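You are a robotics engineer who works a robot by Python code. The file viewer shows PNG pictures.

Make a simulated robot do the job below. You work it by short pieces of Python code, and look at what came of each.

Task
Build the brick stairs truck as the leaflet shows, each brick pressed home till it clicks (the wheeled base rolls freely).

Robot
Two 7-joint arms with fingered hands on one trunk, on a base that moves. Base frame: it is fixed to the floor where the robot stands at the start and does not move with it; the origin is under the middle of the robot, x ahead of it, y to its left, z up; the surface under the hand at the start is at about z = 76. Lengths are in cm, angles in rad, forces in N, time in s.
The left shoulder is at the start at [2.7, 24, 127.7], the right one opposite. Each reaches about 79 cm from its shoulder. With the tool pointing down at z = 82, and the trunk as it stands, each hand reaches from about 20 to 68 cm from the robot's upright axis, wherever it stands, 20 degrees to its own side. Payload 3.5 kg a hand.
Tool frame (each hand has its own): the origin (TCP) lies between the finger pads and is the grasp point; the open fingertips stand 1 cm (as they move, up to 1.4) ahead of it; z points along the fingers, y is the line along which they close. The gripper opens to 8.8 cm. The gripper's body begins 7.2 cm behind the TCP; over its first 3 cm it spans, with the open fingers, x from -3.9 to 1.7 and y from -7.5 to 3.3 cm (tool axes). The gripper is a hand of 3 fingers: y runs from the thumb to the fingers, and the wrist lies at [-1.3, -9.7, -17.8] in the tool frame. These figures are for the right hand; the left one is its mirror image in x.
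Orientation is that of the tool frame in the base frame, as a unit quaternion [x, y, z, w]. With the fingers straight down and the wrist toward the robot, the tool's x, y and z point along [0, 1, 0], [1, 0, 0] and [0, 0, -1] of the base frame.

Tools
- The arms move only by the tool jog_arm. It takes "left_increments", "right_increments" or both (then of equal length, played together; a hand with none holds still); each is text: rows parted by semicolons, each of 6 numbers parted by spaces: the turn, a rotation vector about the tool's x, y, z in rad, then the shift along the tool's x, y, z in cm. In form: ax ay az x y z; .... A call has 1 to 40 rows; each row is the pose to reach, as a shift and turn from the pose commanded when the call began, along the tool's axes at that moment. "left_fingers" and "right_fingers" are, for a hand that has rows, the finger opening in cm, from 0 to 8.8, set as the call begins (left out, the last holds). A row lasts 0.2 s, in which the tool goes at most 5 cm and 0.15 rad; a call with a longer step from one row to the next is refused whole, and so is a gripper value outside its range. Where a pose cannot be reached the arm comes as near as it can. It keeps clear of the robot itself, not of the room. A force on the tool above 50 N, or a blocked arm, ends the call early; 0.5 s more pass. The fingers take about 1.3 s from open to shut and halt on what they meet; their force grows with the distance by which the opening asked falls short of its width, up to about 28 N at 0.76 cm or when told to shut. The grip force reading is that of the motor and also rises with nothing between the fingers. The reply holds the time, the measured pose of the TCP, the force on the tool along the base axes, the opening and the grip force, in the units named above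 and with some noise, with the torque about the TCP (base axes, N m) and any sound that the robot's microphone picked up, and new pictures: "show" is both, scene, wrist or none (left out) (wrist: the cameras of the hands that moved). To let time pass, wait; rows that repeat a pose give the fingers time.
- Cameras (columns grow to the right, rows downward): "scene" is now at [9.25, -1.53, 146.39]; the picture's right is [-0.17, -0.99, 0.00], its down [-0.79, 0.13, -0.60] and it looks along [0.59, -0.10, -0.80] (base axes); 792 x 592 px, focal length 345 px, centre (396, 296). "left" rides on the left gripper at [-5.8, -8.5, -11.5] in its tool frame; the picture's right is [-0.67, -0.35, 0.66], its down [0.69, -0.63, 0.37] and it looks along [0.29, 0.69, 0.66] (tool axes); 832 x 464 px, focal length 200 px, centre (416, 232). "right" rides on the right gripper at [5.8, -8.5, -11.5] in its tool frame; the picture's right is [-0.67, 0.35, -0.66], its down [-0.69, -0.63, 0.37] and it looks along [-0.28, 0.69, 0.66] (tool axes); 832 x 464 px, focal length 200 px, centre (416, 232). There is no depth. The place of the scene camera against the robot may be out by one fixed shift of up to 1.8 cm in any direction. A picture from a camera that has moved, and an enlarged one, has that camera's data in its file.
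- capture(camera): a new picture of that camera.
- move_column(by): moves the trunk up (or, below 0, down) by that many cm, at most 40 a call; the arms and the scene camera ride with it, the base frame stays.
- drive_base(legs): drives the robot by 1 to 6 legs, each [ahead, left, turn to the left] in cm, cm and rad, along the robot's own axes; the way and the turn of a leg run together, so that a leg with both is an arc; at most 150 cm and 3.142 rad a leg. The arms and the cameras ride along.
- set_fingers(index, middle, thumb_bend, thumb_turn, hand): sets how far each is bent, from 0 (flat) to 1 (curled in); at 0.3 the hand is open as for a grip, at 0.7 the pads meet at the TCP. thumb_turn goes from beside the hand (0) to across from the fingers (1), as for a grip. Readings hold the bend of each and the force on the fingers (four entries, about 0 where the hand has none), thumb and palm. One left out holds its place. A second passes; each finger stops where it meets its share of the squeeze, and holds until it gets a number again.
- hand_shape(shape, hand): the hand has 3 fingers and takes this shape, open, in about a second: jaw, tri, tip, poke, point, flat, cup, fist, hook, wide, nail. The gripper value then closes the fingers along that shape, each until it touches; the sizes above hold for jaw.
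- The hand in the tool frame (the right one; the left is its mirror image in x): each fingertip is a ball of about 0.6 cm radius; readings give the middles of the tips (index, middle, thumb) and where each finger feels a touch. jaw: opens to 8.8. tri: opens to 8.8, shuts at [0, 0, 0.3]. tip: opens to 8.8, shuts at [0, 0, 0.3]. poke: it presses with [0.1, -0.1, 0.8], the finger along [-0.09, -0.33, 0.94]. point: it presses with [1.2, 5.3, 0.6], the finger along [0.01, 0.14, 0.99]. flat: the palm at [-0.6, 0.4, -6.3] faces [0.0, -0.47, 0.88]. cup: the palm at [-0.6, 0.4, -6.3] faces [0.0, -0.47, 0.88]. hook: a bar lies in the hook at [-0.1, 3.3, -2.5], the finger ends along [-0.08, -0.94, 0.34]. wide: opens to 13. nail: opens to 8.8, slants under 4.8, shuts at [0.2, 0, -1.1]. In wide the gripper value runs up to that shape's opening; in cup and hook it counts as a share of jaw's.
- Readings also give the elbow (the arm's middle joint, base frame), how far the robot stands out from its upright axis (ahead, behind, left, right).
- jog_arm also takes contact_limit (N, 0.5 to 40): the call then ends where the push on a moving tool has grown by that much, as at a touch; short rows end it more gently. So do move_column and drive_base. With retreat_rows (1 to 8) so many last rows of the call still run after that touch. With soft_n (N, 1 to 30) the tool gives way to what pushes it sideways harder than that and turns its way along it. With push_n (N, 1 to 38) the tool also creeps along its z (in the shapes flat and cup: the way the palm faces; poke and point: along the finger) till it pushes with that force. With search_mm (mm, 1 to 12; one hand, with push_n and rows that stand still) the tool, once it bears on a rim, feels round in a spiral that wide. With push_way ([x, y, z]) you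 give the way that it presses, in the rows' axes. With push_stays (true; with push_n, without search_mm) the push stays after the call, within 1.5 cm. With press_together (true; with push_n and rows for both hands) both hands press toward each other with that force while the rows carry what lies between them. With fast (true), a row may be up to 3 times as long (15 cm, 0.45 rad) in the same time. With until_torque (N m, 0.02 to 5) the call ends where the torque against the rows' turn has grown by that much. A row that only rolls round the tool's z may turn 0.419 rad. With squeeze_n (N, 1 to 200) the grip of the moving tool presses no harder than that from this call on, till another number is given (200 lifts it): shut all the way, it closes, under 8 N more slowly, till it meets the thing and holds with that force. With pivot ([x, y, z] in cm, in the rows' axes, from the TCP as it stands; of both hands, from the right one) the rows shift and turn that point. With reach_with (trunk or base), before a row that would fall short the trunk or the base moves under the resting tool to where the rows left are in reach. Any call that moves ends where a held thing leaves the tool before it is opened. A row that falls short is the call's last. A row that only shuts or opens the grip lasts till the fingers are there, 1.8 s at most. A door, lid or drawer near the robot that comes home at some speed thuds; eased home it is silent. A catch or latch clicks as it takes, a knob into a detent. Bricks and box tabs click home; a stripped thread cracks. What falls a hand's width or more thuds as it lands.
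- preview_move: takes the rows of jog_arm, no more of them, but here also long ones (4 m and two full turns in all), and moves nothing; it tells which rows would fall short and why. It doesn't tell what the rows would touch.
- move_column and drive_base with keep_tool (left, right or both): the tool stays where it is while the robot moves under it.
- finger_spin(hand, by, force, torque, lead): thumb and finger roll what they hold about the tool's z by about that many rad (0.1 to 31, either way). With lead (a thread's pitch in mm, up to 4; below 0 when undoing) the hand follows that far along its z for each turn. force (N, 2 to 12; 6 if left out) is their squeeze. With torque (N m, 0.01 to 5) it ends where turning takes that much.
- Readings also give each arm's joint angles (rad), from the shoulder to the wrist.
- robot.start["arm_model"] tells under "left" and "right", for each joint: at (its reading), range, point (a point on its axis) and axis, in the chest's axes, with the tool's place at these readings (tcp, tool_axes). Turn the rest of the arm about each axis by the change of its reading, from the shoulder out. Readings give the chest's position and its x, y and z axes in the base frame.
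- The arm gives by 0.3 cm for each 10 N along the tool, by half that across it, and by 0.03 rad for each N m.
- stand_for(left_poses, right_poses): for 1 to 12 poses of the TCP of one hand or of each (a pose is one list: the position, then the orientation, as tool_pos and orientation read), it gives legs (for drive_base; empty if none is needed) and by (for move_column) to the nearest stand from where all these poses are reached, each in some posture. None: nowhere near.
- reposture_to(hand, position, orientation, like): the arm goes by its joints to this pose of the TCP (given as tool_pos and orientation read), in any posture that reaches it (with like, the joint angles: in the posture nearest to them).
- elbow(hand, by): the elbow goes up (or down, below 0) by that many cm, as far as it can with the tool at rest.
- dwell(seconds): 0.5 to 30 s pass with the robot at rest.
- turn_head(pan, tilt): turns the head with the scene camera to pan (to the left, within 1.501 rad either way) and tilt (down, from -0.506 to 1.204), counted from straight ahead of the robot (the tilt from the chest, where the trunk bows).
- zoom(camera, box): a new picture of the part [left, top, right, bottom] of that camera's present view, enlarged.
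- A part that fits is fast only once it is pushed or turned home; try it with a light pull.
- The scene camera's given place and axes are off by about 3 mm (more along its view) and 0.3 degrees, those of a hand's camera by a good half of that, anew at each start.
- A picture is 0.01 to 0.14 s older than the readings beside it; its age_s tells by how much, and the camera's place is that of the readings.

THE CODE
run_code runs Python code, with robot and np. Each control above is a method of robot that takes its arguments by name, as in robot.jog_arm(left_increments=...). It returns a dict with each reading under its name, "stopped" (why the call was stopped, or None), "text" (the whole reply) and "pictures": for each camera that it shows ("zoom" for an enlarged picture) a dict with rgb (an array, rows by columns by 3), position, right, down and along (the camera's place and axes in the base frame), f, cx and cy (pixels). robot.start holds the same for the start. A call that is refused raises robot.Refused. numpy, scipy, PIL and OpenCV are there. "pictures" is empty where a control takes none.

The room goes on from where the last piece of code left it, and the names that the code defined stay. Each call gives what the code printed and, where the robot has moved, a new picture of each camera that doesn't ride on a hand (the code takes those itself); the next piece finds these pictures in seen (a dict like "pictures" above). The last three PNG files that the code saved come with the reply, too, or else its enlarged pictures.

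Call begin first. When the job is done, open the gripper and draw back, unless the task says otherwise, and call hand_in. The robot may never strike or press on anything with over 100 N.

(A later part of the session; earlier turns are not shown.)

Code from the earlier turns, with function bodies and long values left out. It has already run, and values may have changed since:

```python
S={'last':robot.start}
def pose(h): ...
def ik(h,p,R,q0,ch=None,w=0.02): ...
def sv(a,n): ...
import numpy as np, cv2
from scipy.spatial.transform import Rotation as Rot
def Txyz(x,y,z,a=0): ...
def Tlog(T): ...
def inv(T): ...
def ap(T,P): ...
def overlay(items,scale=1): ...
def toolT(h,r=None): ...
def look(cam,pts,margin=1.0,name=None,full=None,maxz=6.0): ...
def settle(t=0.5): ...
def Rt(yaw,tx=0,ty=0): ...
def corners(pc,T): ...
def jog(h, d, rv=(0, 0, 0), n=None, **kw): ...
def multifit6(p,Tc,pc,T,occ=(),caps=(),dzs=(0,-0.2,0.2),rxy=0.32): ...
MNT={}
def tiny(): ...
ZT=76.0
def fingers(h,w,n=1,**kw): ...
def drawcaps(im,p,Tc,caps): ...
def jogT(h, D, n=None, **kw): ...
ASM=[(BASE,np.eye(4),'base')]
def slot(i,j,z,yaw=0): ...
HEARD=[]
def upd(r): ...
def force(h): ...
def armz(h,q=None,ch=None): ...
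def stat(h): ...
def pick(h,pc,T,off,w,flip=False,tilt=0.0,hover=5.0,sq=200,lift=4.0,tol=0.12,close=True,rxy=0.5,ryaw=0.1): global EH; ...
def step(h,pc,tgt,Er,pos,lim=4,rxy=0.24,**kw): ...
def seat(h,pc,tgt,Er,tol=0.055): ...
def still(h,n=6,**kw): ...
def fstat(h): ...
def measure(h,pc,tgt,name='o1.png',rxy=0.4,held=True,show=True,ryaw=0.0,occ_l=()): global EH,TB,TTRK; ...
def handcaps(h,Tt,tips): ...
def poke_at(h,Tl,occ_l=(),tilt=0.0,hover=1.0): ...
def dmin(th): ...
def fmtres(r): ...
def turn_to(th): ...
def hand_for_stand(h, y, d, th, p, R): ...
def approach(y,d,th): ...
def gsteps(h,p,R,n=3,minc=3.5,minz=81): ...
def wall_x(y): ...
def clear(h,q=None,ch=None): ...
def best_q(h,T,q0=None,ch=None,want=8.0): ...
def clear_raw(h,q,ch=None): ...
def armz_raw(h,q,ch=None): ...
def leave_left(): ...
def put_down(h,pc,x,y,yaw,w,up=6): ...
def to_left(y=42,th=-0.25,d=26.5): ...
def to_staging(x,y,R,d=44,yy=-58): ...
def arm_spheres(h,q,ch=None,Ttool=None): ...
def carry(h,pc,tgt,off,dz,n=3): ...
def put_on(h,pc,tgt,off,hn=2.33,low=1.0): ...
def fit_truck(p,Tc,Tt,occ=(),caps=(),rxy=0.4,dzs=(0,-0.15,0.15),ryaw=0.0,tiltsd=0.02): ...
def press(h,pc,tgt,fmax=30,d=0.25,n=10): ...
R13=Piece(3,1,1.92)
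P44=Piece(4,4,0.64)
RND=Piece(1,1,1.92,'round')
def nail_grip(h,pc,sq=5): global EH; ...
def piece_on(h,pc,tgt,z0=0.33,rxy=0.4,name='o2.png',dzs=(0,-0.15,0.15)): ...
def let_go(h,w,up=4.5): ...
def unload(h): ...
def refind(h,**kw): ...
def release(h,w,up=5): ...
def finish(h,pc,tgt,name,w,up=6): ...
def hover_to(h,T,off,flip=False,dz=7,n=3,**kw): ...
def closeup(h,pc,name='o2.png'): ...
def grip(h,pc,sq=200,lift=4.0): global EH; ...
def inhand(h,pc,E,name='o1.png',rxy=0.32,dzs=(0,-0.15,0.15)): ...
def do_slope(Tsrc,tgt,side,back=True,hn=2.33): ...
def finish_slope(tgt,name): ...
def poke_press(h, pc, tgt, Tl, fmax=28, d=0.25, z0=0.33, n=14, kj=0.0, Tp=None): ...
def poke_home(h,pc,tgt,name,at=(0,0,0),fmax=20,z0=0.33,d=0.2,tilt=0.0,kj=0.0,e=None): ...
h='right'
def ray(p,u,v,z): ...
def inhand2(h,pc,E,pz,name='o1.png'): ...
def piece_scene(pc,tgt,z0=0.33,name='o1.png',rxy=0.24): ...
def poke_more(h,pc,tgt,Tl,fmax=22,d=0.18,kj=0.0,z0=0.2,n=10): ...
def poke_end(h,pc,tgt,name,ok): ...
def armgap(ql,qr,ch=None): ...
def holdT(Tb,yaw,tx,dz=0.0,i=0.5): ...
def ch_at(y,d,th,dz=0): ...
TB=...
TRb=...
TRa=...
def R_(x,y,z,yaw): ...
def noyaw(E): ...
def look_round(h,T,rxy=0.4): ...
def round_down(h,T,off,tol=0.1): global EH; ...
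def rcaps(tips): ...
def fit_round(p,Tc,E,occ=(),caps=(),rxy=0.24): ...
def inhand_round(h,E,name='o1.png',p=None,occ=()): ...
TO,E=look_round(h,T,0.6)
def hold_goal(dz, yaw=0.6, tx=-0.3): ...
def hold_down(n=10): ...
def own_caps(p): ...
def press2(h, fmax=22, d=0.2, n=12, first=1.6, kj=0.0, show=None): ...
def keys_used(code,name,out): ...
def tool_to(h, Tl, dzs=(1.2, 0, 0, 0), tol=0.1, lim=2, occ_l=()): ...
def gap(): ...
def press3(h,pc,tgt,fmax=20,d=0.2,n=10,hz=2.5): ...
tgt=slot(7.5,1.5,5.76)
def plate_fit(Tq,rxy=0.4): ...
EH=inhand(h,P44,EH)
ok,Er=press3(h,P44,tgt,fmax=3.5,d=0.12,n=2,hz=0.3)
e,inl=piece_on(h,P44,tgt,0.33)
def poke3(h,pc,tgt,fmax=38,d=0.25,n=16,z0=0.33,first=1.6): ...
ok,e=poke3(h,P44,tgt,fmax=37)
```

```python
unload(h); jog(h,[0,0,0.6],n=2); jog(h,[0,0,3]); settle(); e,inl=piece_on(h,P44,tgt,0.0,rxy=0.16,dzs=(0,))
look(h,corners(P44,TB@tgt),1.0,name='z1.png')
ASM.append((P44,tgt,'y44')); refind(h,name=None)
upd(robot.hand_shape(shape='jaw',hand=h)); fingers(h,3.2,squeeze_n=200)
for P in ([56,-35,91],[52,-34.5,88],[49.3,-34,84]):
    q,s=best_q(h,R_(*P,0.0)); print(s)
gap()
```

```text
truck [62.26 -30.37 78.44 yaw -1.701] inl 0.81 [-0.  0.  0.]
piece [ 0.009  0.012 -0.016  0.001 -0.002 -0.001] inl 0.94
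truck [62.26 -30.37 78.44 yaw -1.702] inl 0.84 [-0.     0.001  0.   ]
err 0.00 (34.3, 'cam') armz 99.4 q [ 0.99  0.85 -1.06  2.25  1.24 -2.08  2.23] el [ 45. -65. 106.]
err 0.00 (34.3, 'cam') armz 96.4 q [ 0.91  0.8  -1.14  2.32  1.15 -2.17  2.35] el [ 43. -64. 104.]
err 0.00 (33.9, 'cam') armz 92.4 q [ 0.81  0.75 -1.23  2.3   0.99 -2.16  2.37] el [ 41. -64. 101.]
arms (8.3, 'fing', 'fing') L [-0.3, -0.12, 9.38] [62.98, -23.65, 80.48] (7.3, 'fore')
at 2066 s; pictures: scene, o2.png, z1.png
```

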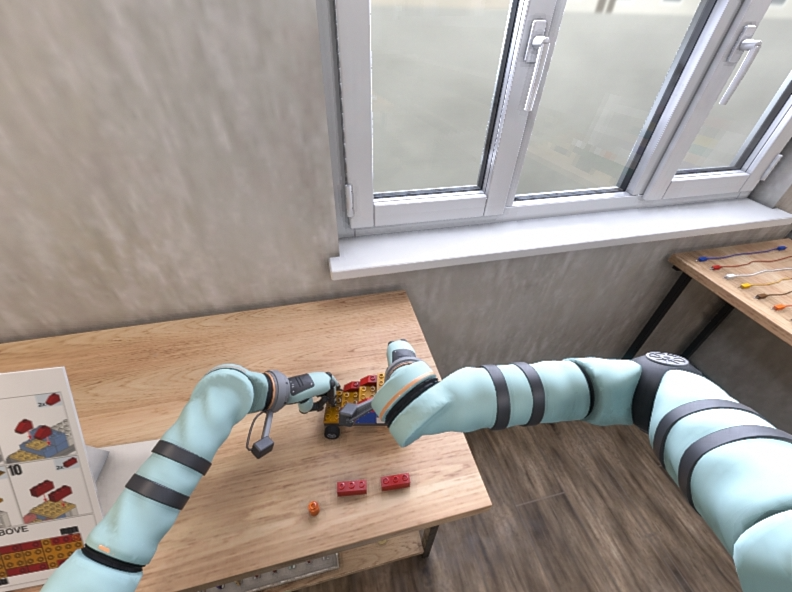

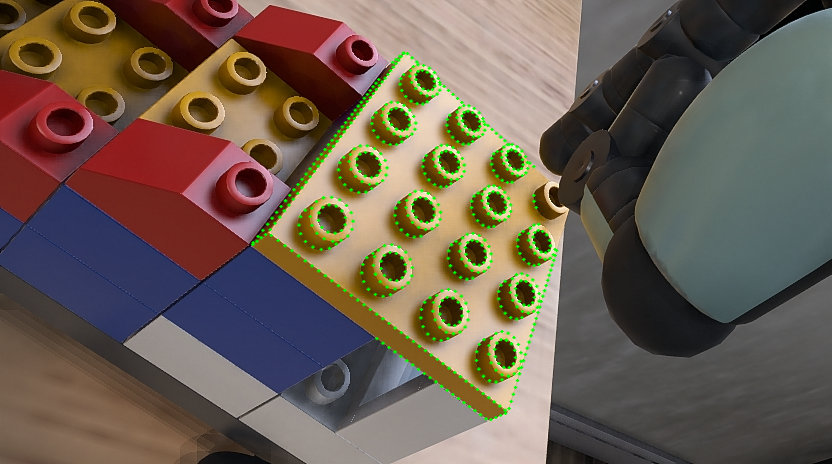

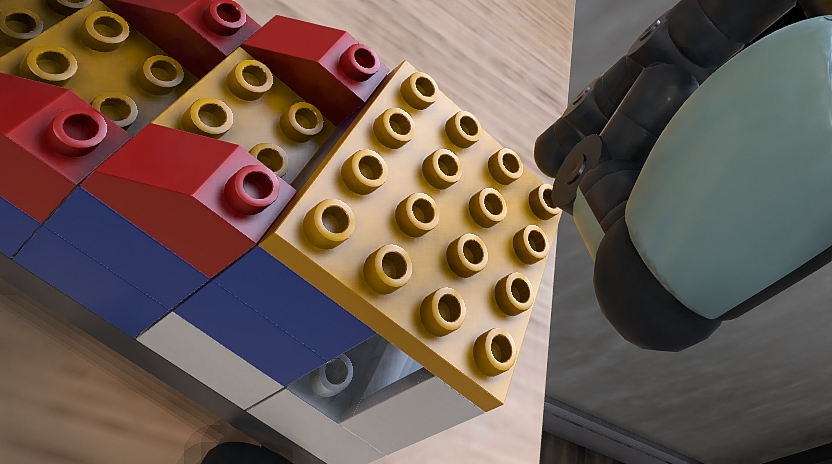

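```python
gsteps(h,[56,-35,91],Rt(-0.05),2); gsteps(h,[52,-34.5,88],Rt(0),1); hover_to(h,TRb,(-0.15,0,1.8),dz=6,n=1); settle()
TRb=pick(h,R13,TRb,(-0.15,0,1.8),3.2,hover=4.0,sq=15,rxy=0.8,tol=0.09); gap()
```

```text
right tcp [56.18, -35.05, 91.14] elbow [44.61, -64.14, 105.76] q [0.972, 0.817, -1.037, 2.244, 1.272, -2.171, 2.304] leaf (33.8, 'cam') armz 99.6
right tcp [51.69, -34.67, 87.81] elbow [42.78, -64.65, 103.08] q [0.878, 0.796, -1.126, 2.337, 1.15, -2.196, 2.356] leaf (34.6, 'cam') armz 96.4
right tcp [49.47, -33.56, 83.98] elbow [41.53, -63.37, 100.23] q [0.806, 0.728, -1.218, 2.302, 1.007, -2.19, 2.374] leaf (33.6, 'cam') armz 92.6
right tcp [49.11, -33.79, 81.73] elbow [40.92, -64.09, 99.88] q [0.789, 0.73, -1.279, 2.257, 0.899, -2.094, 2.349] leaf (33.4, 'cam') armz 90.3
right [49.15 -33.77 76.02 yaw -1.564] inl 0.91 in tool [0.089 0.152 5.795]
right [49.31 -33.67 75.93 yaw -1.567] inl 0.92 in tool [-0.368 -0.04   4.004]
right [49.35 -33.71 75.94 yaw -1.568] inl 0.94 in tool [-0.037 -0.014  1.783]
right [49.24 -33.71 75.97 yaw -1.568] inl 0.94 in tool [-0.137 -0.111  1.755]
right [49.29 -33.76 76.00 yaw -1.566] inl 0.90 in tool [-0.154  0.056  1.749]
right tcp [49.26, -33.61, 77.72] elbow [40.06, -63.54, 99.03] q [0.75, 0.705, -1.342, 2.147, 0.742, -1.944, 2.302] leaf (32.6, 'cam') armz 86.2
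F [0.21, -0.53, -0.12]
grip 0.91 [9.0, 5.1, 0.1, 0.0, 14.1, 0.1] [[0.51, 1.06, 0.33], [-0.91, 0.99, 0.33], [-0.03, -1.27, 0.23]] [-0.14, 0.05, -0.39]
[8.8, 5.1, 0.1, 0.0, 14.0, 0.0]
in hand [0.006 0.018 0.03 ] [-0.164 -0.094  1.736] inl 0.95
arms (9.7, 'fing', 'fing') L [-0.07, 0.15, 9.9] [63.18, -23.54, 80.47] (7.3, 'fore')
at 2080 s; pictures: scene, o2.png, o1.png
```

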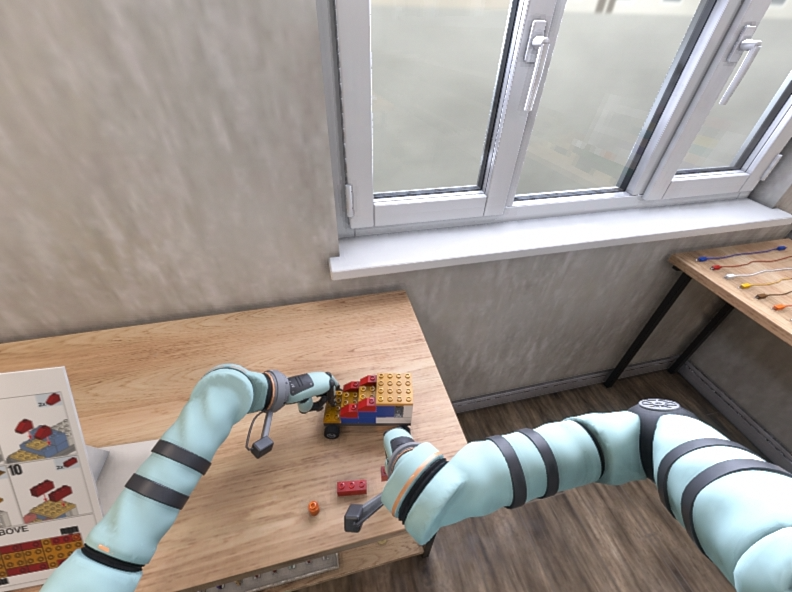

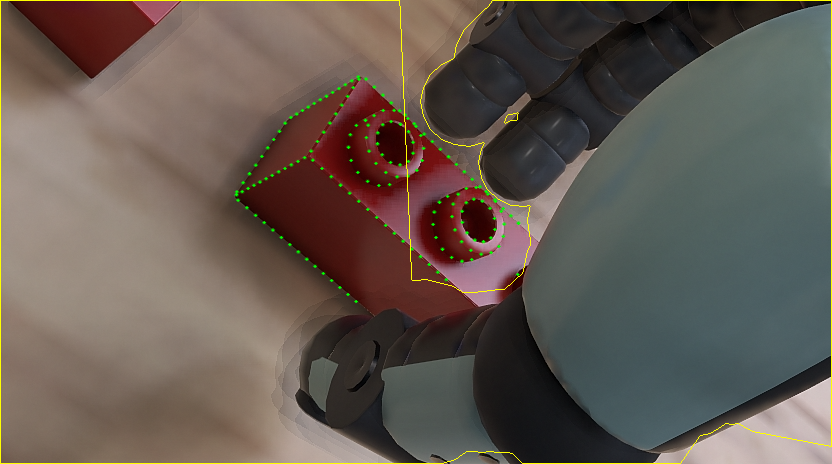

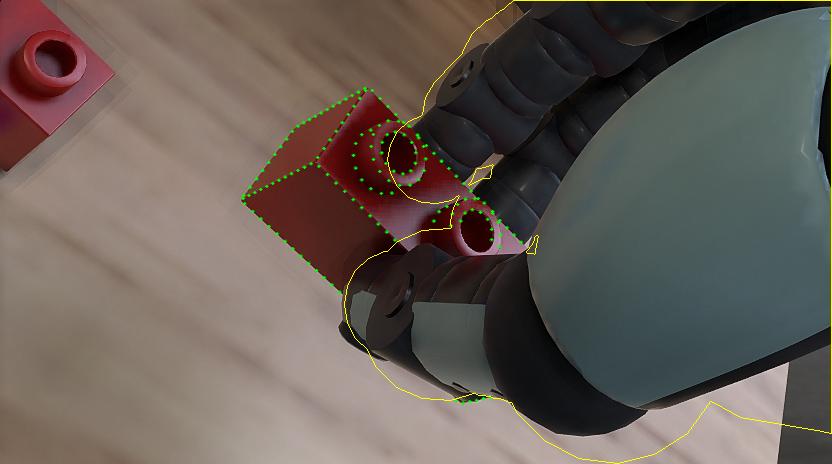

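```python
gsteps(h,[51.5,-34.3,87.5],Rt(0),1); gsteps(h,[55,-35,90.6],Rt(-0.05),1)
tgt=slot(8,3,6.4)
Er=carry(h,R13,tgt,(0,0),2.6,n=2)
Er,F=step(h,R13,tgt,Er,(0,0,1.2),lim=2.5)
Er,F=seat(h,R13,tgt,Er); fstat(h); closeup(h,R13); gap()
```

```text
right tcp [51.43, -34.41, 87.71] elbow [42.83, -64.22, 102.53] q [0.867, 0.778, -1.126, 2.334, 1.147, -2.215, 2.361] leaf (34.4, 'cam') armz 96.2
right tcp [54.96, -34.92, 90.21] elbow [43.98, -64.12, 104.73] q [0.937, 0.798, -1.049, 2.269, 1.255, -2.222, 2.339] leaf (33.9, 'cam') armz 98.5
right tcp [63.89, -36.19, 90.37] elbow [45.26, -63.49, 106.46] q [1.005, 0.792, -0.986, 1.967, 1.169, -1.96, 2.044] leaf (30.0, 'wall-fing') armz 98.9
err [-0.037 -0.04   3.005 -0.013  0.003 -0.039] inl 0.94/0.80 truck [62.12 -30.49 78.40 yaw -1.702] hand [-0.142 -0.077  1.742]
F [ 0.04 -0.23  0.12] err [-0.115 -0.134  1.34   0.002 -0.004  0.031] inl 0.93/0.79 truck [62.27 -30.39 78.55 yaw -1.702] hand [-0.195 -0.081  1.751]
F [-0.03 -0.07 -0.28] err [-0.001  0.027  0.446  0.005  0.002  0.003] inl 0.95/0.79 truck [62.22 -30.42 78.54 yaw -1.703] hand [-0.194 -0.083  1.748]
F [-0.11 -0.42  0.34] err [-0.017 -0.012  0.348  0.     0.006  0.001] inl 0.96/0.79 truck [62.20 -30.41 78.55 yaw -1.703] hand [-0.157 -0.084  1.729]
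F [-0.46 -0.16  1.9 ] err [ 0.023  0.037  0.278 -0.004 -0.001  0.004] inl 0.94/0.79 truck [62.19 -30.42 78.51 yaw -1.700] hand [-0.159 -0.086  1.717]
[63.88, -36.04, 87.58] w 0.98 F [0.11, 0.09, 1.56] ff [9.0, 6.2, 0.0, 0.0, 15.1, 0.1] tips [[0.36, 0.95, 0.29], [-0.78, 1.08, 0.25], [0.04, -1.23, 0.2]] touch [[0.54, 0.68, 0.28], [-0.8, 0.65, 0.26], [-0.03, -0.9, 0.19]]
arms (7.9, 'fing', 'thumb') L [-0.06, 0.34, 9.1] [63.18, -23.54, 80.47] (7.4, 'fore')
at 2091 s; pictures: scene, o1.png, o2.png
```

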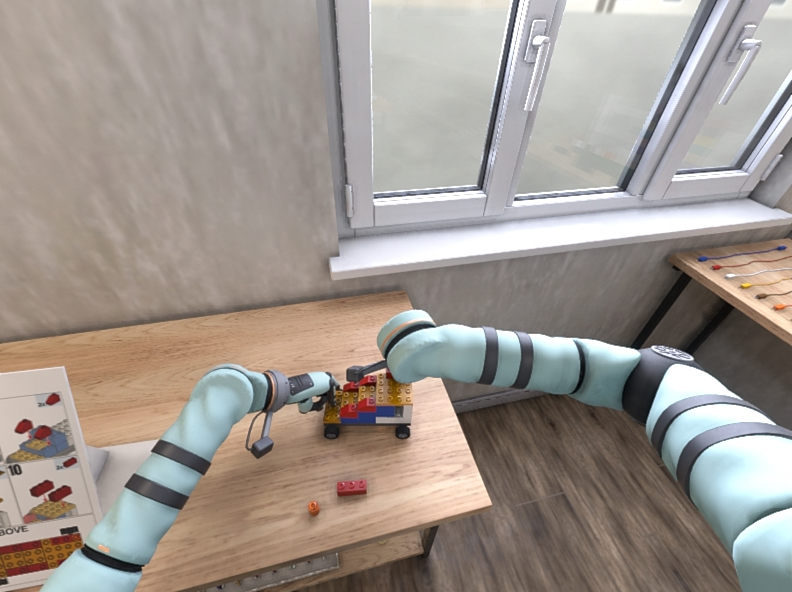

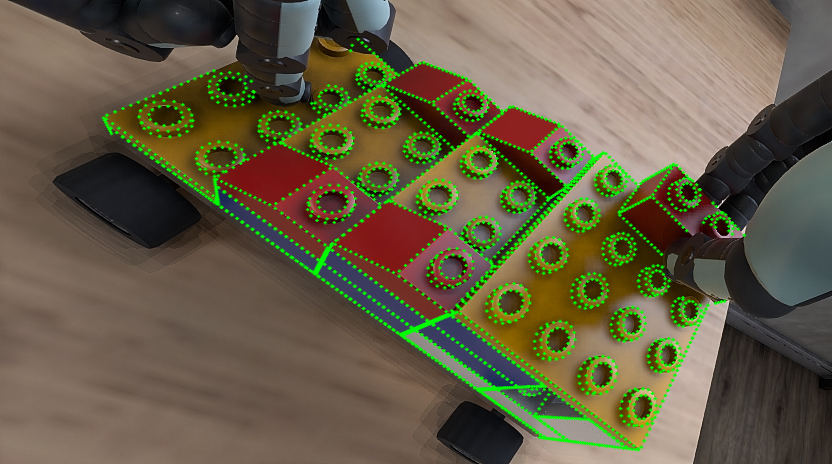

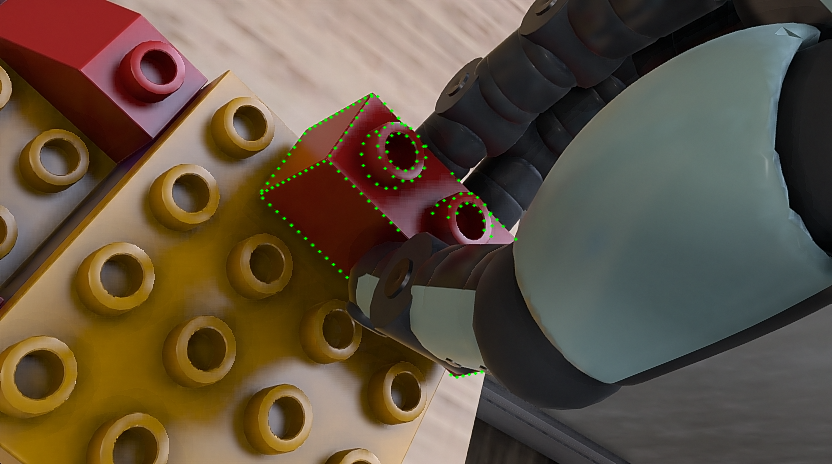

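```python
ok,Er=press3(h,R13,tgt,fmax=14,d=0.17,n=8,hz=1.3); fstat(h)
if ok: finish(h,R13,tgt,'r13far',2.6,up=5)
```

```text
F [ 1.05 -0.09  4.73] L [0.1, 0.35, 9.48] err [ 0.02   0.037  0.249  0.003 -0.006 -0.006] inl 0.92/0.79 truck [62.30 -30.45 78.47 yaw -1.703] hand [-0.136 -0.068  1.677]
F [1.02 0.27 6.45] L [0.29, -0.03, 9.15] err [ 0.026  0.041  0.169  0.002 -0.03  -0.01 ] inl 0.94/0.79 truck [62.22 -30.43 78.49 yaw -1.704] hand [-0.16  -0.071  1.65 ]
F [1.45 0.72 6.19] L [-0.2, -1.16, 9.08] err [ 0.023  0.039 -0.013  0.004 -0.003 -0.02 ] inl 0.94/0.79 truck [62.22 -30.54 78.55 yaw -1.703] hand [-0.124 -0.067  1.666]
   >> 2097.8 heard: click
F [-1.04  0.36  9.68] L [0.64, -0.26, 9.71] CLICKED
[64.01, -36.15, 87.06] w 0.91 F [-1.25, -0.06, 9.48] ff [10.0, 4.9, 0.0, 0.0, 16.0, 0.0] tips [[0.48, 0.97, 0.24], [-0.9, 0.96, 0.32], [0.07, -1.31, 0.19]] touch [[0.57, 0.74, 0.37], [-0.87, 0.7, 0.27], [0.05, -0.89, 0.31]]
released 2.41 [-0.4, -0.06, 0.22] [0.0, 0.0, 0.0, 0.0, 0.1, 0.1]
truck [62.24 -30.41 78.47 yaw -1.702] inl 0.78 [ 0.002 -0.     0.   ]
at 2108 s; pictures: scene, o1.png
```

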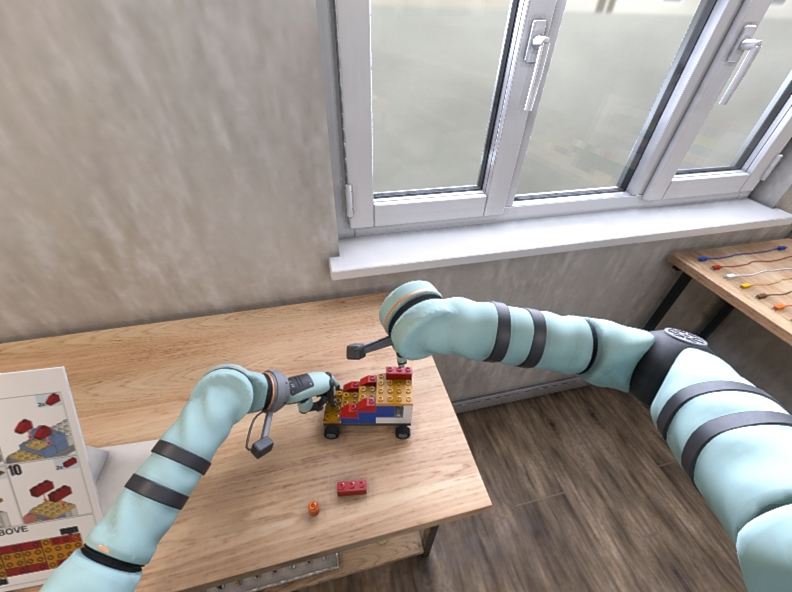

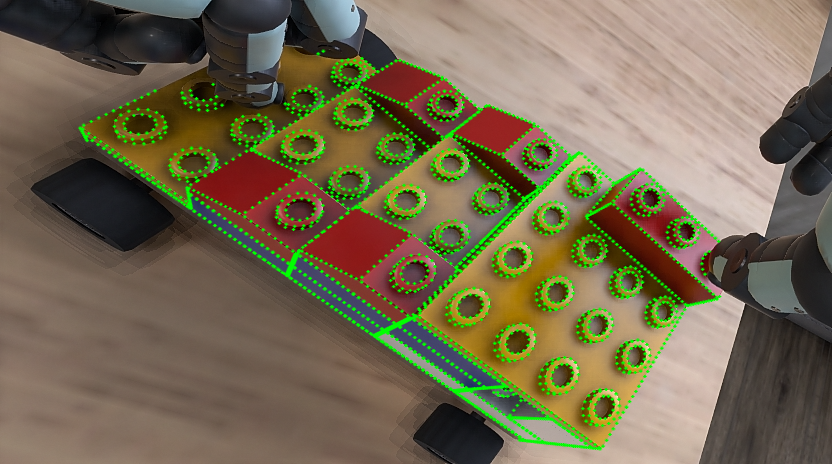

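```python
fingers(h,3.2,squeeze_n=200)
gsteps(h,[55,-34.5,91.5],Rt(-0.03),2); gsteps(h,[51,-30,87.5],Rt(0),2); gap(); hover_to(h,TRa,(-0.15,0,1.8),dz=5.5,n=1); settle(); gap()
TRa=pick(h,R13,TRa,(-0.15,0,1.8),3.2,hover=4.0,sq=15,rxy=0.8,tol=0.09); gap()
gsteps(h,[50.5,-31,86.5],Rt(-0.03),2); gsteps(h,[54,-34.5,90.5],Rt(-0.08),2)
tgt=slot(8,0,6.4)
Er=carry(h,R13,tgt,(0,0),2.6,n=2)
Er,F=step(h,R13,tgt,Er,(0,0,1.2),lim=2.5)
Er,F=seat(h,R13,tgt,Er); fstat(h); closeup(h,R13); gap()
```

```text
right tcp [55.33, -34.3, 91.27] elbow [44.81, -63.83, 105.75] q [0.981, 0.801, -1.047, 2.264, 1.293, -2.204, 2.332] leaf (33.6, 'cam') armz 99.6
right tcp [51.21, -30.3, 87.71] elbow [44.44, -59.52, 102.23] q [0.948, 0.635, -1.185, 2.25, 1.218, -2.321, 2.48] leaf (30.4, 'cam') armz 96.1
arms (8.1, 'fing', 'fing') L None [63.11, -23.52, 80.44] (7.2, 'fore')
right tcp [49.12, -26.34, 82.97] elbow [43.5, -55.36, 98.56] q [0.895, 0.459, -1.285, 2.096, 1.105, -2.363, 2.583] leaf (26.1, 'cam') armz 91.6
arms (5.8, 'hand', 'fing') L [0.15, -0.12, 10.05] [63.11, -23.56, 80.33] (7.3, 'fore')
right tcp [49.62, -26.43, 81.67] elbow [43.28, -55.45, 98.95] q [0.892, 0.468, -1.309, 2.066, 1.044, -2.286, 2.545] leaf (26.0, 'cam') armz 90.3
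right [49.35 -26.61 75.86 yaw -1.628] inl 0.94 in tool [-0.13  -0.119  5.915]
right [49.30 -26.60 75.93 yaw -1.629] inl 0.90 in tool [-0.242  0.04   3.968]
right [49.22 -26.61 75.87 yaw -1.632] inl 0.95 in tool [-0.17  -0.021  1.875]
right tcp [49.35, -26.4, 77.83] elbow [42.84, -55.84, 97.88] q [0.873, 0.461, -1.393, 1.974, 0.894, -2.117, 2.505] leaf (25.3, 'cam') armz 86.3
F [0.16, -0.15, -0.3]
grip 1.32 [7.8, 3.5, 0.0, 0.0, 11.5, 0.0] [[0.53, 1.02, 0.25], [-0.9, 1.09, 0.36], [0.03, -1.22, 0.2]] [-0.11, -0.14, 0.23]
[9.0, 4.2, 0.1, 0.1, 13.1, 0.1]
in hand [0.043 0.007 0.027] [-0.266 -0.059  1.84 ] inl 0.91
arms (6.0, 'hand', 'fing') L [0.34, -0.01, 8.83] [63.11, -23.56, 80.33] (7.2, 'fore')
right tcp [50.52, -30.96, 86.38] elbow [44.02, -60.27, 101.18] q [0.906, 0.642, -1.203, 2.253, 1.176, -2.328, 2.515] leaf (30.8, 'cam') armz 94.9
right tcp [54.05, -34.45, 90.5] elbow [44.26, -63.26, 104.49] q [0.958, 0.777, -1.072, 2.285, 1.311, -2.297, 2.452] leaf (33.3, 'cam') armz 98.7
right tcp [59.2, -35.3, 92.18] elbow [45.09, -63.6, 106.11] q [0.995, 0.799, -1.004, 2.168, 1.26, -2.192, 2.292] leaf (33.2, 'cam') armz 100.0
err [ 0.003 -0.007  4.745  0.039 -0.02   0.021] inl 0.92/0.79 truck [62.15 -30.54 78.57 yaw -1.702] hand [-0.284 -0.051  1.856]
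F [-0.24 -0.15 -0.34] err [ 0.192  0.052  1.215 -0.004 -0.003 -0.003] inl 0.93/0.80 truck [62.30 -30.36 78.60 yaw -1.702] hand [-0.279 -0.069  1.847]
F [-0.52  0.05  0.16] err [ 0.038 -0.001  0.455 -0.004 -0.005 -0.004] inl 0.90/0.81 truck [62.36 -30.46 78.54 yaw -1.702] hand [-0.283 -0.066  1.851]
F [ 0.23 -0.54  1.12] err [ 0.012  0.017  0.286  0.018 -0.009  0.002] inl 0.94/0.81 truck [62.15 -30.53 78.48 yaw -1.704] hand [-0.301 -0.046  1.833]
F [ 1.79 -0.37  2.36] err [ 0.012  0.004  0.273  0.003 -0.005  0.   ] inl 0.96/0.81 truck [62.15 -30.44 78.57 yaw -1.702] hand [-0.315 -0.023  1.798]
[59.19, -35.33, 87.55] w 1.14 F [2.32, -0.43, 2.48] ff [10.6, 5.7, 0.0, 0.0, 13.7, 0.0] tips [[0.52, 1.03, 0.26], [-0.98, 1.11, 0.21], [-0.05, -1.22, 0.21]] touch [[0.5, 0.71, 0.33], [-1.08, 0.7, 0.18], [-0.1, -0.85, 0.17]]
arms (7.9, 'fing', 'fing') L [-0.85, -0.02, 9.86] [63.07, -23.54, 80.47] (7.2, 'fore')
at 2137 s; pictures: scene, o1.png, o2.png
```

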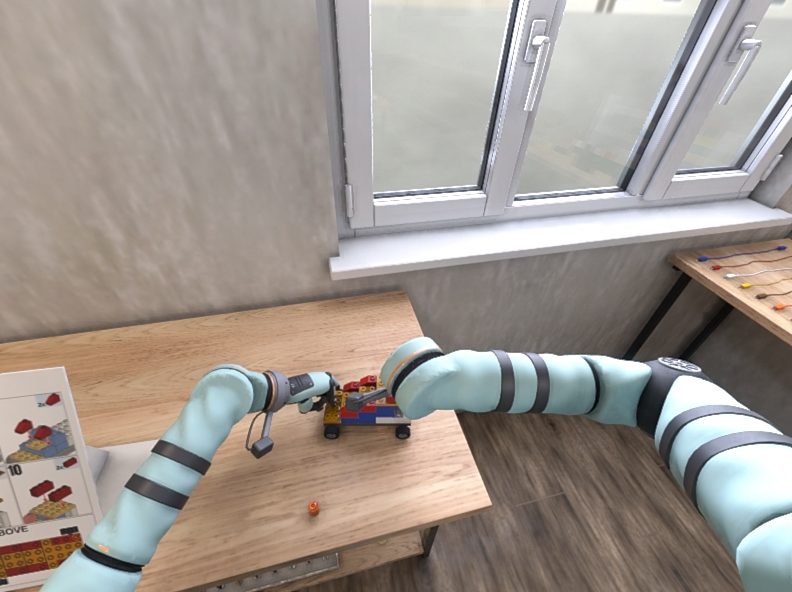

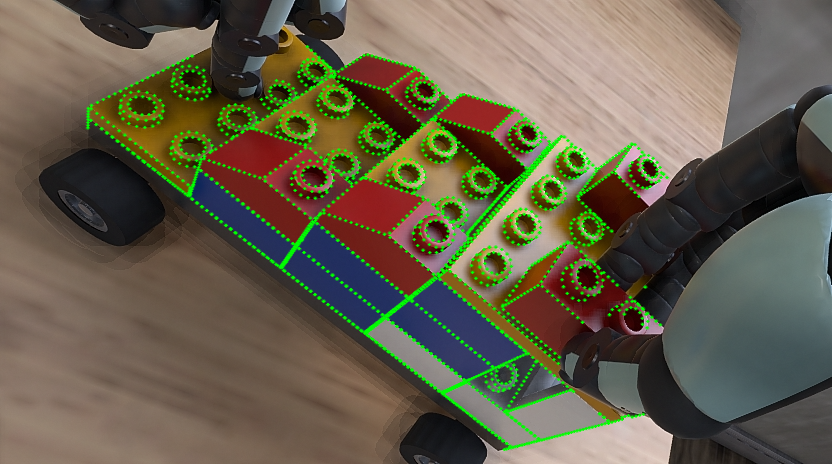

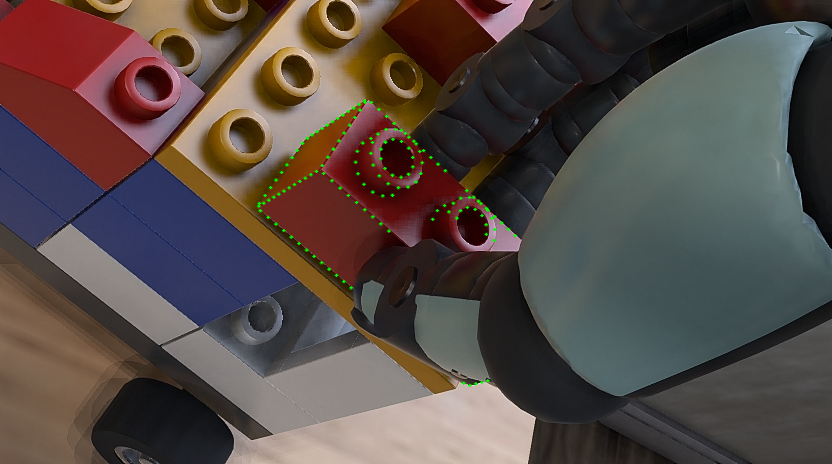

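```python
jog(h,[0.06,0,0]); ok,Er=press3(h,R13,tgt,fmax=14,d=0.17,n=8,hz=1.3); fstat(h)
if ok: finish(h,R13,tgt,'r13near',2.4,up=5)
```

```text
F [-0.05 -1.75  4.35] L [0.77, 1.57, 9.61] err [ 0.009  0.006  0.239 -0.035 -0.011  0.002] inl 0.94/0.80 truck [62.30 -30.38 78.54 yaw -1.704] hand [-0.354 -0.082  1.761]
F [ 1.49 -0.64  5.68] L [-0.23, 0.14, 9.24] err [ 0.012 -0.01   0.115 -0.017 -0.004  0.016] inl 0.90/0.80 truck [62.23 -30.45 78.48 yaw -1.705] hand [-0.331 -0.069  1.761]
   >> 2142.0 heard: click
F [ 1.3  -0.19  6.56] L [0.3, 0.03, 9.41] CLICKED
[59.19, -35.35, 87.26] w 1.12 F [1.54, -0.41, 6.65] ff [9.3, 5.6, 0.1, 0.0, 13.5, 0.0] tips [[0.52, 1.03, 0.26], [-0.98, 1.11, 0.21], [-0.05, -1.22, 0.21]] touch [[0.53, 0.67, 0.28], [-1.02, 0.7, 0.21], [0.0, -0.96, 0.22]]
released 2.22 [-0.19, 0.14, -0.01] [0.0, 0.1, 0.0, 0.1, 0.0, 0.0]
truck [62.22 -30.44 78.42 yaw -1.704] inl 0.77 [-0. -0. -0.]
at 2151 s; pictures: scene, o1.png
```

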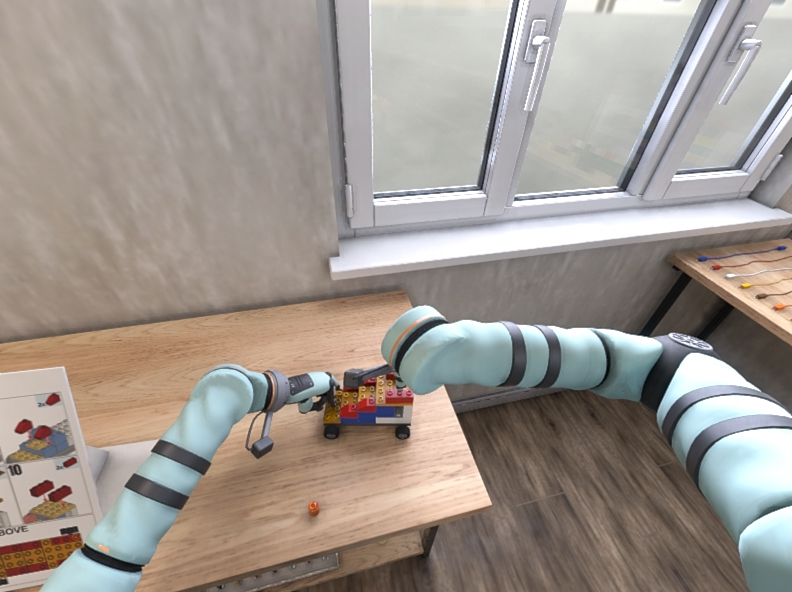

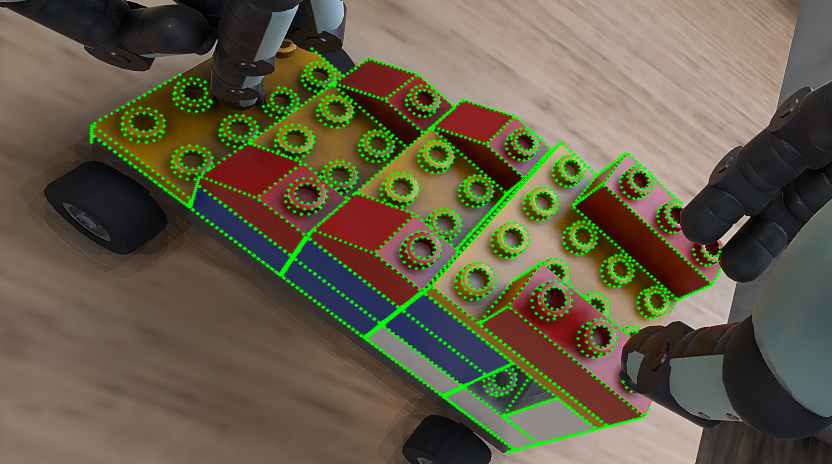

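```python
fingers(h,3.0,squeeze_n=200)
gsteps(h,[54,-34,91.5],Rt(0.1),2); gsteps(h,[49.5,-29,86],Rt(0.5),2); gap()
ql=S['last']['left_joint angles']; q=np.array(S['last'][h+'_joint angles'])
for T in (R_(47.5,-25,82.5,0.6),R_(47.3,-20.5,81.5,0.6),R_(47.3,-20.5,77.5,0.6),R_(47.3,-20.5,81.5,0.3),R_(47.3,-20.5,81.5,0.9)):
    q,e=ik(h,T[:3,3],Rot.from_matrix(T[:3,:3]),q); print(T[:3,3],round(e,2),armgap(ql,q),armz(h,q),np.round(q,2))
tiny()
```

```text
right tcp [54.31, -34.29, 91.56] elbow [44.06, -65.01, 105.38] q [0.956, 0.831, -1.03, 2.309, 1.243, -2.107, 2.162] leaf (34.9, 'cam') armz 99.6
right tcp [49.28, -28.77, 86.14] elbow [43.08, -63.04, 101.93] q [0.871, 0.733, -1.176, 2.288, 0.93, -1.77, 1.747] leaf (31.6, 'fing') armz 94.7
arms (6.7, 'cam', 'fing') L None [63.12, -23.56, 80.51] (7.2, 'fore')
[ 47.5 -25.   82.5] 0.0 (3.0, 'cam', 'fing') 90.9 [ 0.85  0.62 -1.28  2.17  0.78 -1.66  1.66]
[ 47.3 -20.5  81.5] 0.0 (-0.3, 'cam', 'fing') 89.9 [ 0.93  0.47 -1.34  2.04  0.78 -1.67  1.73]
[ 47.3 -20.5  77.5] 0.0 (2.7, 'cam', 'fing') 85.9 [ 0.89  0.46 -1.41  1.94  0.66 -1.54  1.7 ]
[ 47.3 -20.5  81.5] 0.0 (0.1, 'cam', 'fing') 89.3 [ 0.78  0.34 -1.23  2.    0.79 -2.02  1.99]
[ 47.3 -20.5  81.5] 0.0 (-0.3, 'cam', 'fing') 89.9 [ 0.93  0.55 -1.31  2.04  0.8  -1.38  1.3 ]
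at 2156 s; pictures: scene, none.png
```

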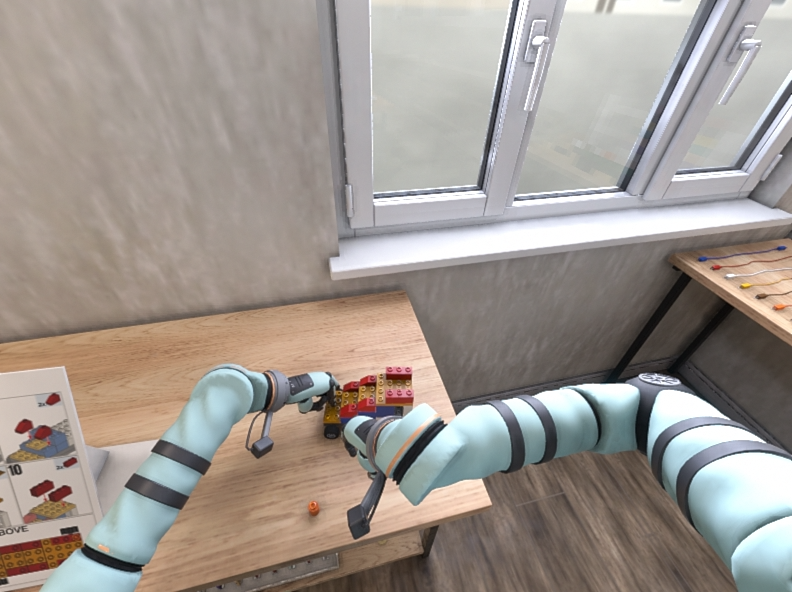

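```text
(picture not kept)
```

```python
def hold_up(up=7):
    jog('left',[0,0,0.12]); print(force('left')); unload('left'); jog('left',[0,0,0.6],n=3); jog('left',[0,0,up]); settle(); stat('left')
hold_up(7); gap()
gsteps(h,[47.5,-24,82.5],Rt(0.6),1); TO=Txyz(TO[0,3],TO[1,3],ZT,0.6-np.pi/2); hover_to(h,TO,(-0.15,0,1.45),dz=4,n=1); settle(); gap()
TO=round_down(h,TO,(-0.15,0,1.5)); gap()
```

```text
[0.09 0.08 7.49]
left tcp [63.05, -23.86, 88.16] elbow [33.61, 3.44, 94.17] q [0.695, 0.278, -0.449, 1.587, 1.363, -1.311, -0.173] leaf (7.5, 'fore') armz 88.5
arms (7.2, 'hand', 'fing') L [-0.48, -0.02, -0.31] [63.05, -23.86, 88.16] (7.5, 'fore')
right tcp [47.39, -24.25, 82.32] elbow [42.27, -59.46, 99.03] q [0.845, 0.586, -1.274, 2.168, 0.777, -1.684, 1.665] leaf (26.7, 'fing') armz 90.9
right tcp [47.43, -20.59, 81.51] elbow [43.23, -55.47, 98.33] q [0.876, 0.463, -1.293, 2.054, 0.77, -1.7, 1.682] leaf (23.0, 'fing') armz 90.2
arms (4.8, 'cam', 'hand') L [0.41, -0.22, -0.08] [63.08, -23.71, 88.17] (7.5, 'fore')
round [ 47.123 -20.547  75.987] inl 0.94 in tool [ 0.089 -0.235  5.72 ]
round [ 47.243 -20.553  75.83 ] inl 0.93 in tool [-0.279  0.046  3.831]
round [ 47.19  -20.537  75.821] inl 0.90 in tool [0.018 0.04  1.393]
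round [ 47.093 -20.565  75.95 ] inl 0.89 in tool [-0.176 -0.185  1.435]
round [ 47.213 -20.519  75.926] inl 0.93 in tool [-0.157 -0.018  1.559]
right tcp [47.13, -20.33, 77.4] elbow [42.15, -55.53, 97.08] q [0.838, 0.449, -1.361, 1.957, 0.644, -1.567, 1.658] leaf (23.0, 'fing') armz 86.0
arms (7.1, 'cam', 'wrist') L [-0.29, -0.15, 0.18] [63.08, -23.72, 88.18] (7.4, 'fore')
at 2171 s; pictures: scene, o2.png
```

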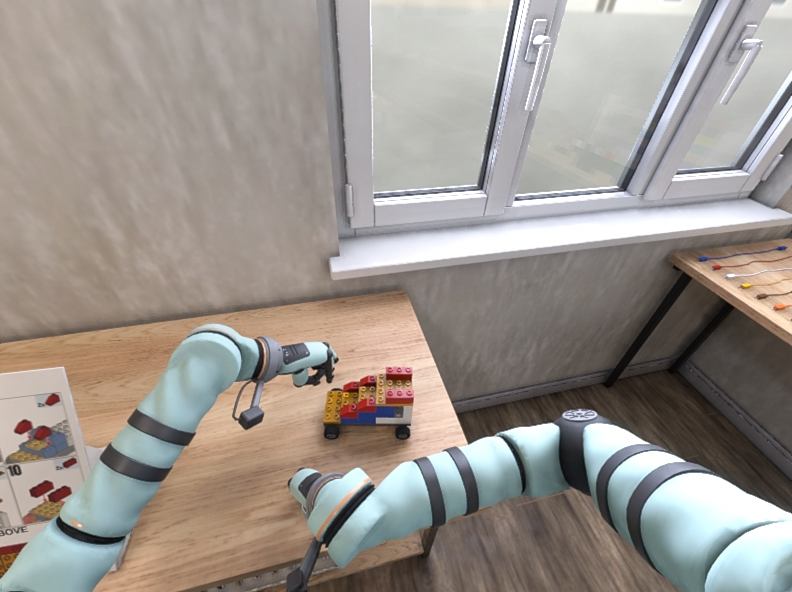

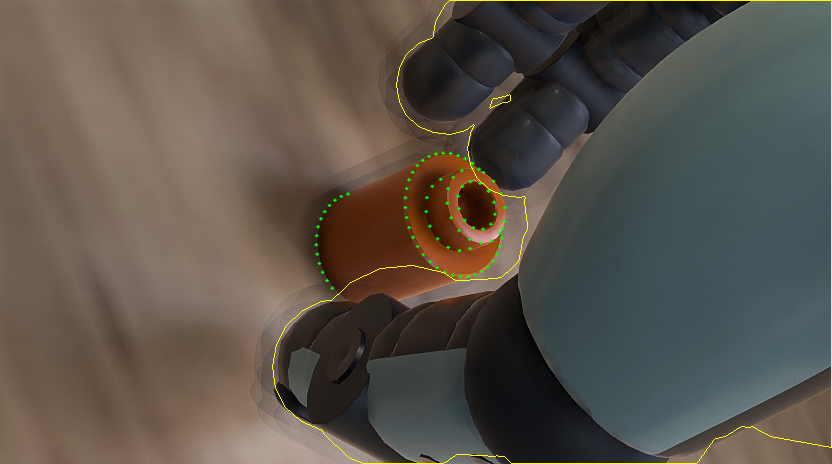

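```python
still(h,9,w=0,squeeze_n=9); fstat(h); jog(h,[0,0,0.8],n=1); fstat(h); EH,inl=inhand_round(h,EH)
jog(h,[0,0,1.5]); gsteps(h,[48.5,-27,82],Rt(0.5),2); gsteps(h,[51,-33,87],Rt(0.2),2); gsteps(h,[55,-36,92.3],Rt(0.0),2); settle(); EH,inl=inhand_round(h,EH); gap()
tgt=slot(9,3,8.32); Tg=TB@tgt@Txyz(0,0,2.8)@inv(EH); gsteps(h,Tg[:3,3],Rot.from_matrix(Tg[:3,:3]),2); settle()
for dz in (2.5,1.0,1.0,1.0):
    measure('left',None,None,held=False,name=None); D=TTRK@hold_goal(dz); print(D[:3,3])
    if dz==1.0 and np.abs(D[:3,3]).max()<0.13: break
    r=jogT('left',D,contact_limit=3); settle()
    if r['stopped']: print(r['stopped']); break
hold_down(10); gap(); EH,inl=inhand_round(h,EH)
```

```text
[47.13, -20.33, 77.4] w 0.9 F [0.58, 0.32, 0.03] ff [3.4, 2.7, 0.0, 0.1, 6.1, 0.0] tips [[0.52, 1.04, 0.35], [-0.84, 1.01, 0.42], [-0.02, -1.1, 0.11]] touch [[0.28, 0.64, 0.38], [-0.63, 0.74, 0.44], [0.02, -0.75, 0.32]]
[47.12, -20.57, 78.29] w 0.89 F [-0.12, 0.01, -0.03] ff [3.4, 3.4, 0.0, 0.0, 6.5, 0.1] tips [[0.52, 1.04, 0.35], [-0.84, 1.01, 0.42], [-0.13, -1.09, 0.2]] touch [[0.29, 0.67, 0.28], [-0.76, 0.72, 0.4], [-0.06, -0.7, 0.18]]
in hand [ 0.021  0.014 -0.   ] [-0.169  0.084  1.46 ] inl 0.90
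right tcp [48.52, -26.92, 81.92] elbow [41.85, -61.59, 99.2] q [0.81, 0.648, -1.246, 2.189, 0.777, -1.714, 1.728] leaf (29.8, 'fing') armz 90.5
right tcp [51.2, -32.99, 87.26] elbow [41.4, -64.63, 101.38] q [0.798, 0.771, -1.073, 2.328, 1.012, -2.019, 2.025] leaf (35.1, 'cam') armz 95.4
right tcp [55.02, -35.94, 92.4] elbow [43.18, -64.99, 104.58] q [0.885, 0.826, -0.929, 2.318, 1.295, -2.225, 2.234] leaf (35.8, 'cam') armz 98.4
in hand [ 0.05   0.006 -0.   ] [-0.271  0.144  1.586] inl 0.93
arms (8.0, 'fing', 'fing') L [0.06, -0.1, 0.14] [63.08, -23.86, 88.09] (7.6, 'fore')
right tcp [63.47, -37.66, 91.88] elbow [44.02, -64.61, 104.83] q [0.925, 0.798, -0.885, 2.044, 1.157, -2.066, 2.075] leaf (30.8, 'wall-fing') armz 98.9
truck [62.26 -30.41 78.58 yaw -1.705] inl 0.57 [-0.002  0.002  0.   ]
[ 0.103 -1.416  4.487]
truck [62.28 -30.33 78.60 yaw -1.708] inl 0.52 [-0.005 -0.003 -0.   ]
[-0.115 -0.112  1.241]
Traceback (most recent call last):
  File "code231", line 5, in <module>
    measure('left',None,None,held=False,name=None); D=TTRK@hold_goal(dz); print(D[:3,3])
    ~~~~~~~^^^^^^^^^^^^^^^^^^^^^^^^^^^^^^^^^^^^^^^
  File "code74", line 32, in measure
    if it['inl']<0.5 or ih['inl']<0.55: raise Lost('fits %.2f %.2f'%(ih['inl'],it['inl']))
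                                        ^^^^^^^^^^^^^^^^^^^^^^^^^^^^^^^^^^^^^^^^^^^^^^^^^^
Lost: fits 1.00 0.50
at 2189 s; pictures: scene, o1.png
```

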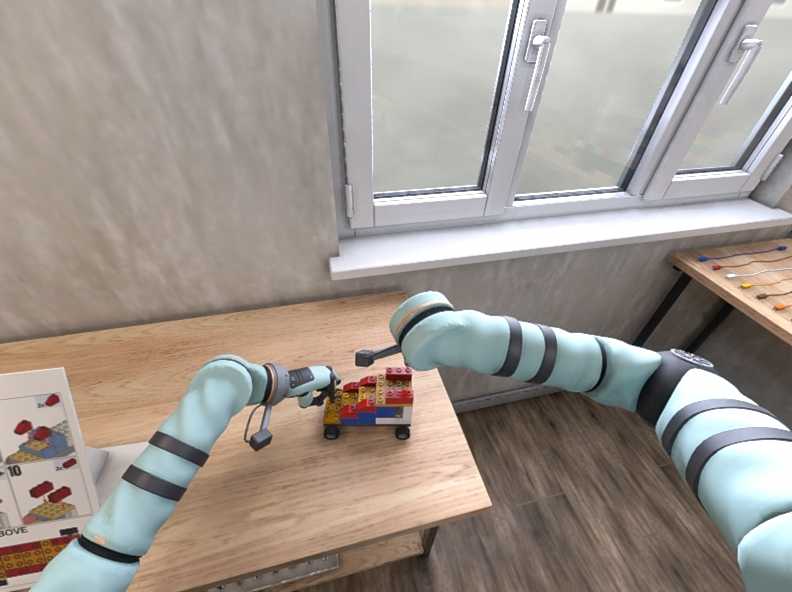

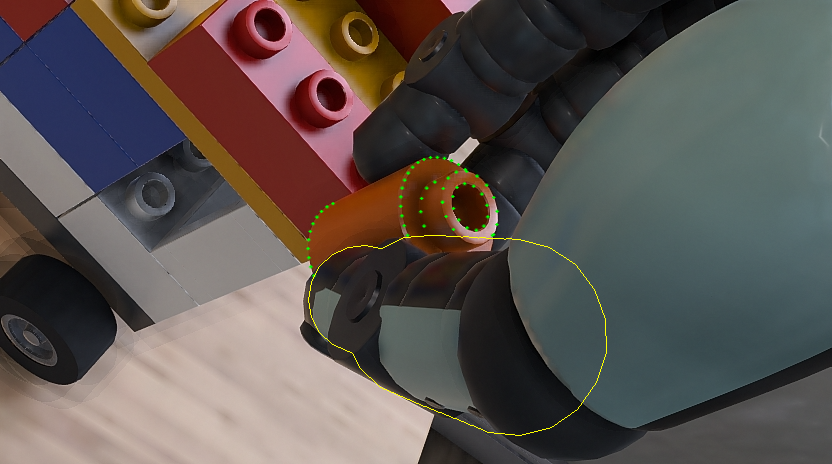

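```python
measure(h,None,None,held=False,occ_l=[(RND,inv(TB)@toolT(h)@EH)]); D=inv(toolT('left'))@TB@hold_goal(1.0); print(D[:3,3],pose('left')[0])
if np.abs(D[:3,3]).max()<0.4:
    hold_down(10); gap(); print(ap(inv(TB)@toolT('left'),np.array(S['last']['left_fingertips'][0])))
EH,inl=inhand_round(h,EH,name='o2.png')
```

```text
truck [62.32 -30.40 78.64 yaw -1.704] inl 0.75 [ 0.001 -0.001  0.   ]
[ 0.185  0.173 -0.07 ] [ 63.08 -23.79  81.93]
[0.11 0.24 0.54]
['stops so far: 1']
[63.28, -23.8, 80.49] w 0.0 F [1.01, -0.03, 8.35] ff [9.8, 0.0, 0.0, 0.0, 0.0, 0.1] tips [[-0.2, -0.02, 0.17], [0.81, -0.34, -4.08], [-0.5, -0.31, -3.48]] touch [[-0.4, 0.2, 0.73], None, None]
arms (10.2, 'fing', 'thumb') L [1.01, -0.03, 8.35] [63.28, -23.8, 80.49] (7.1, 'fore')
[-6.531 -0.077  1.684]
in hand [ 0.031  0.044 -0.001] [-0.202  0.17   1.61 ] inl 0.87
at 2193 s; pictures: scene, o1.png, o2.png
```

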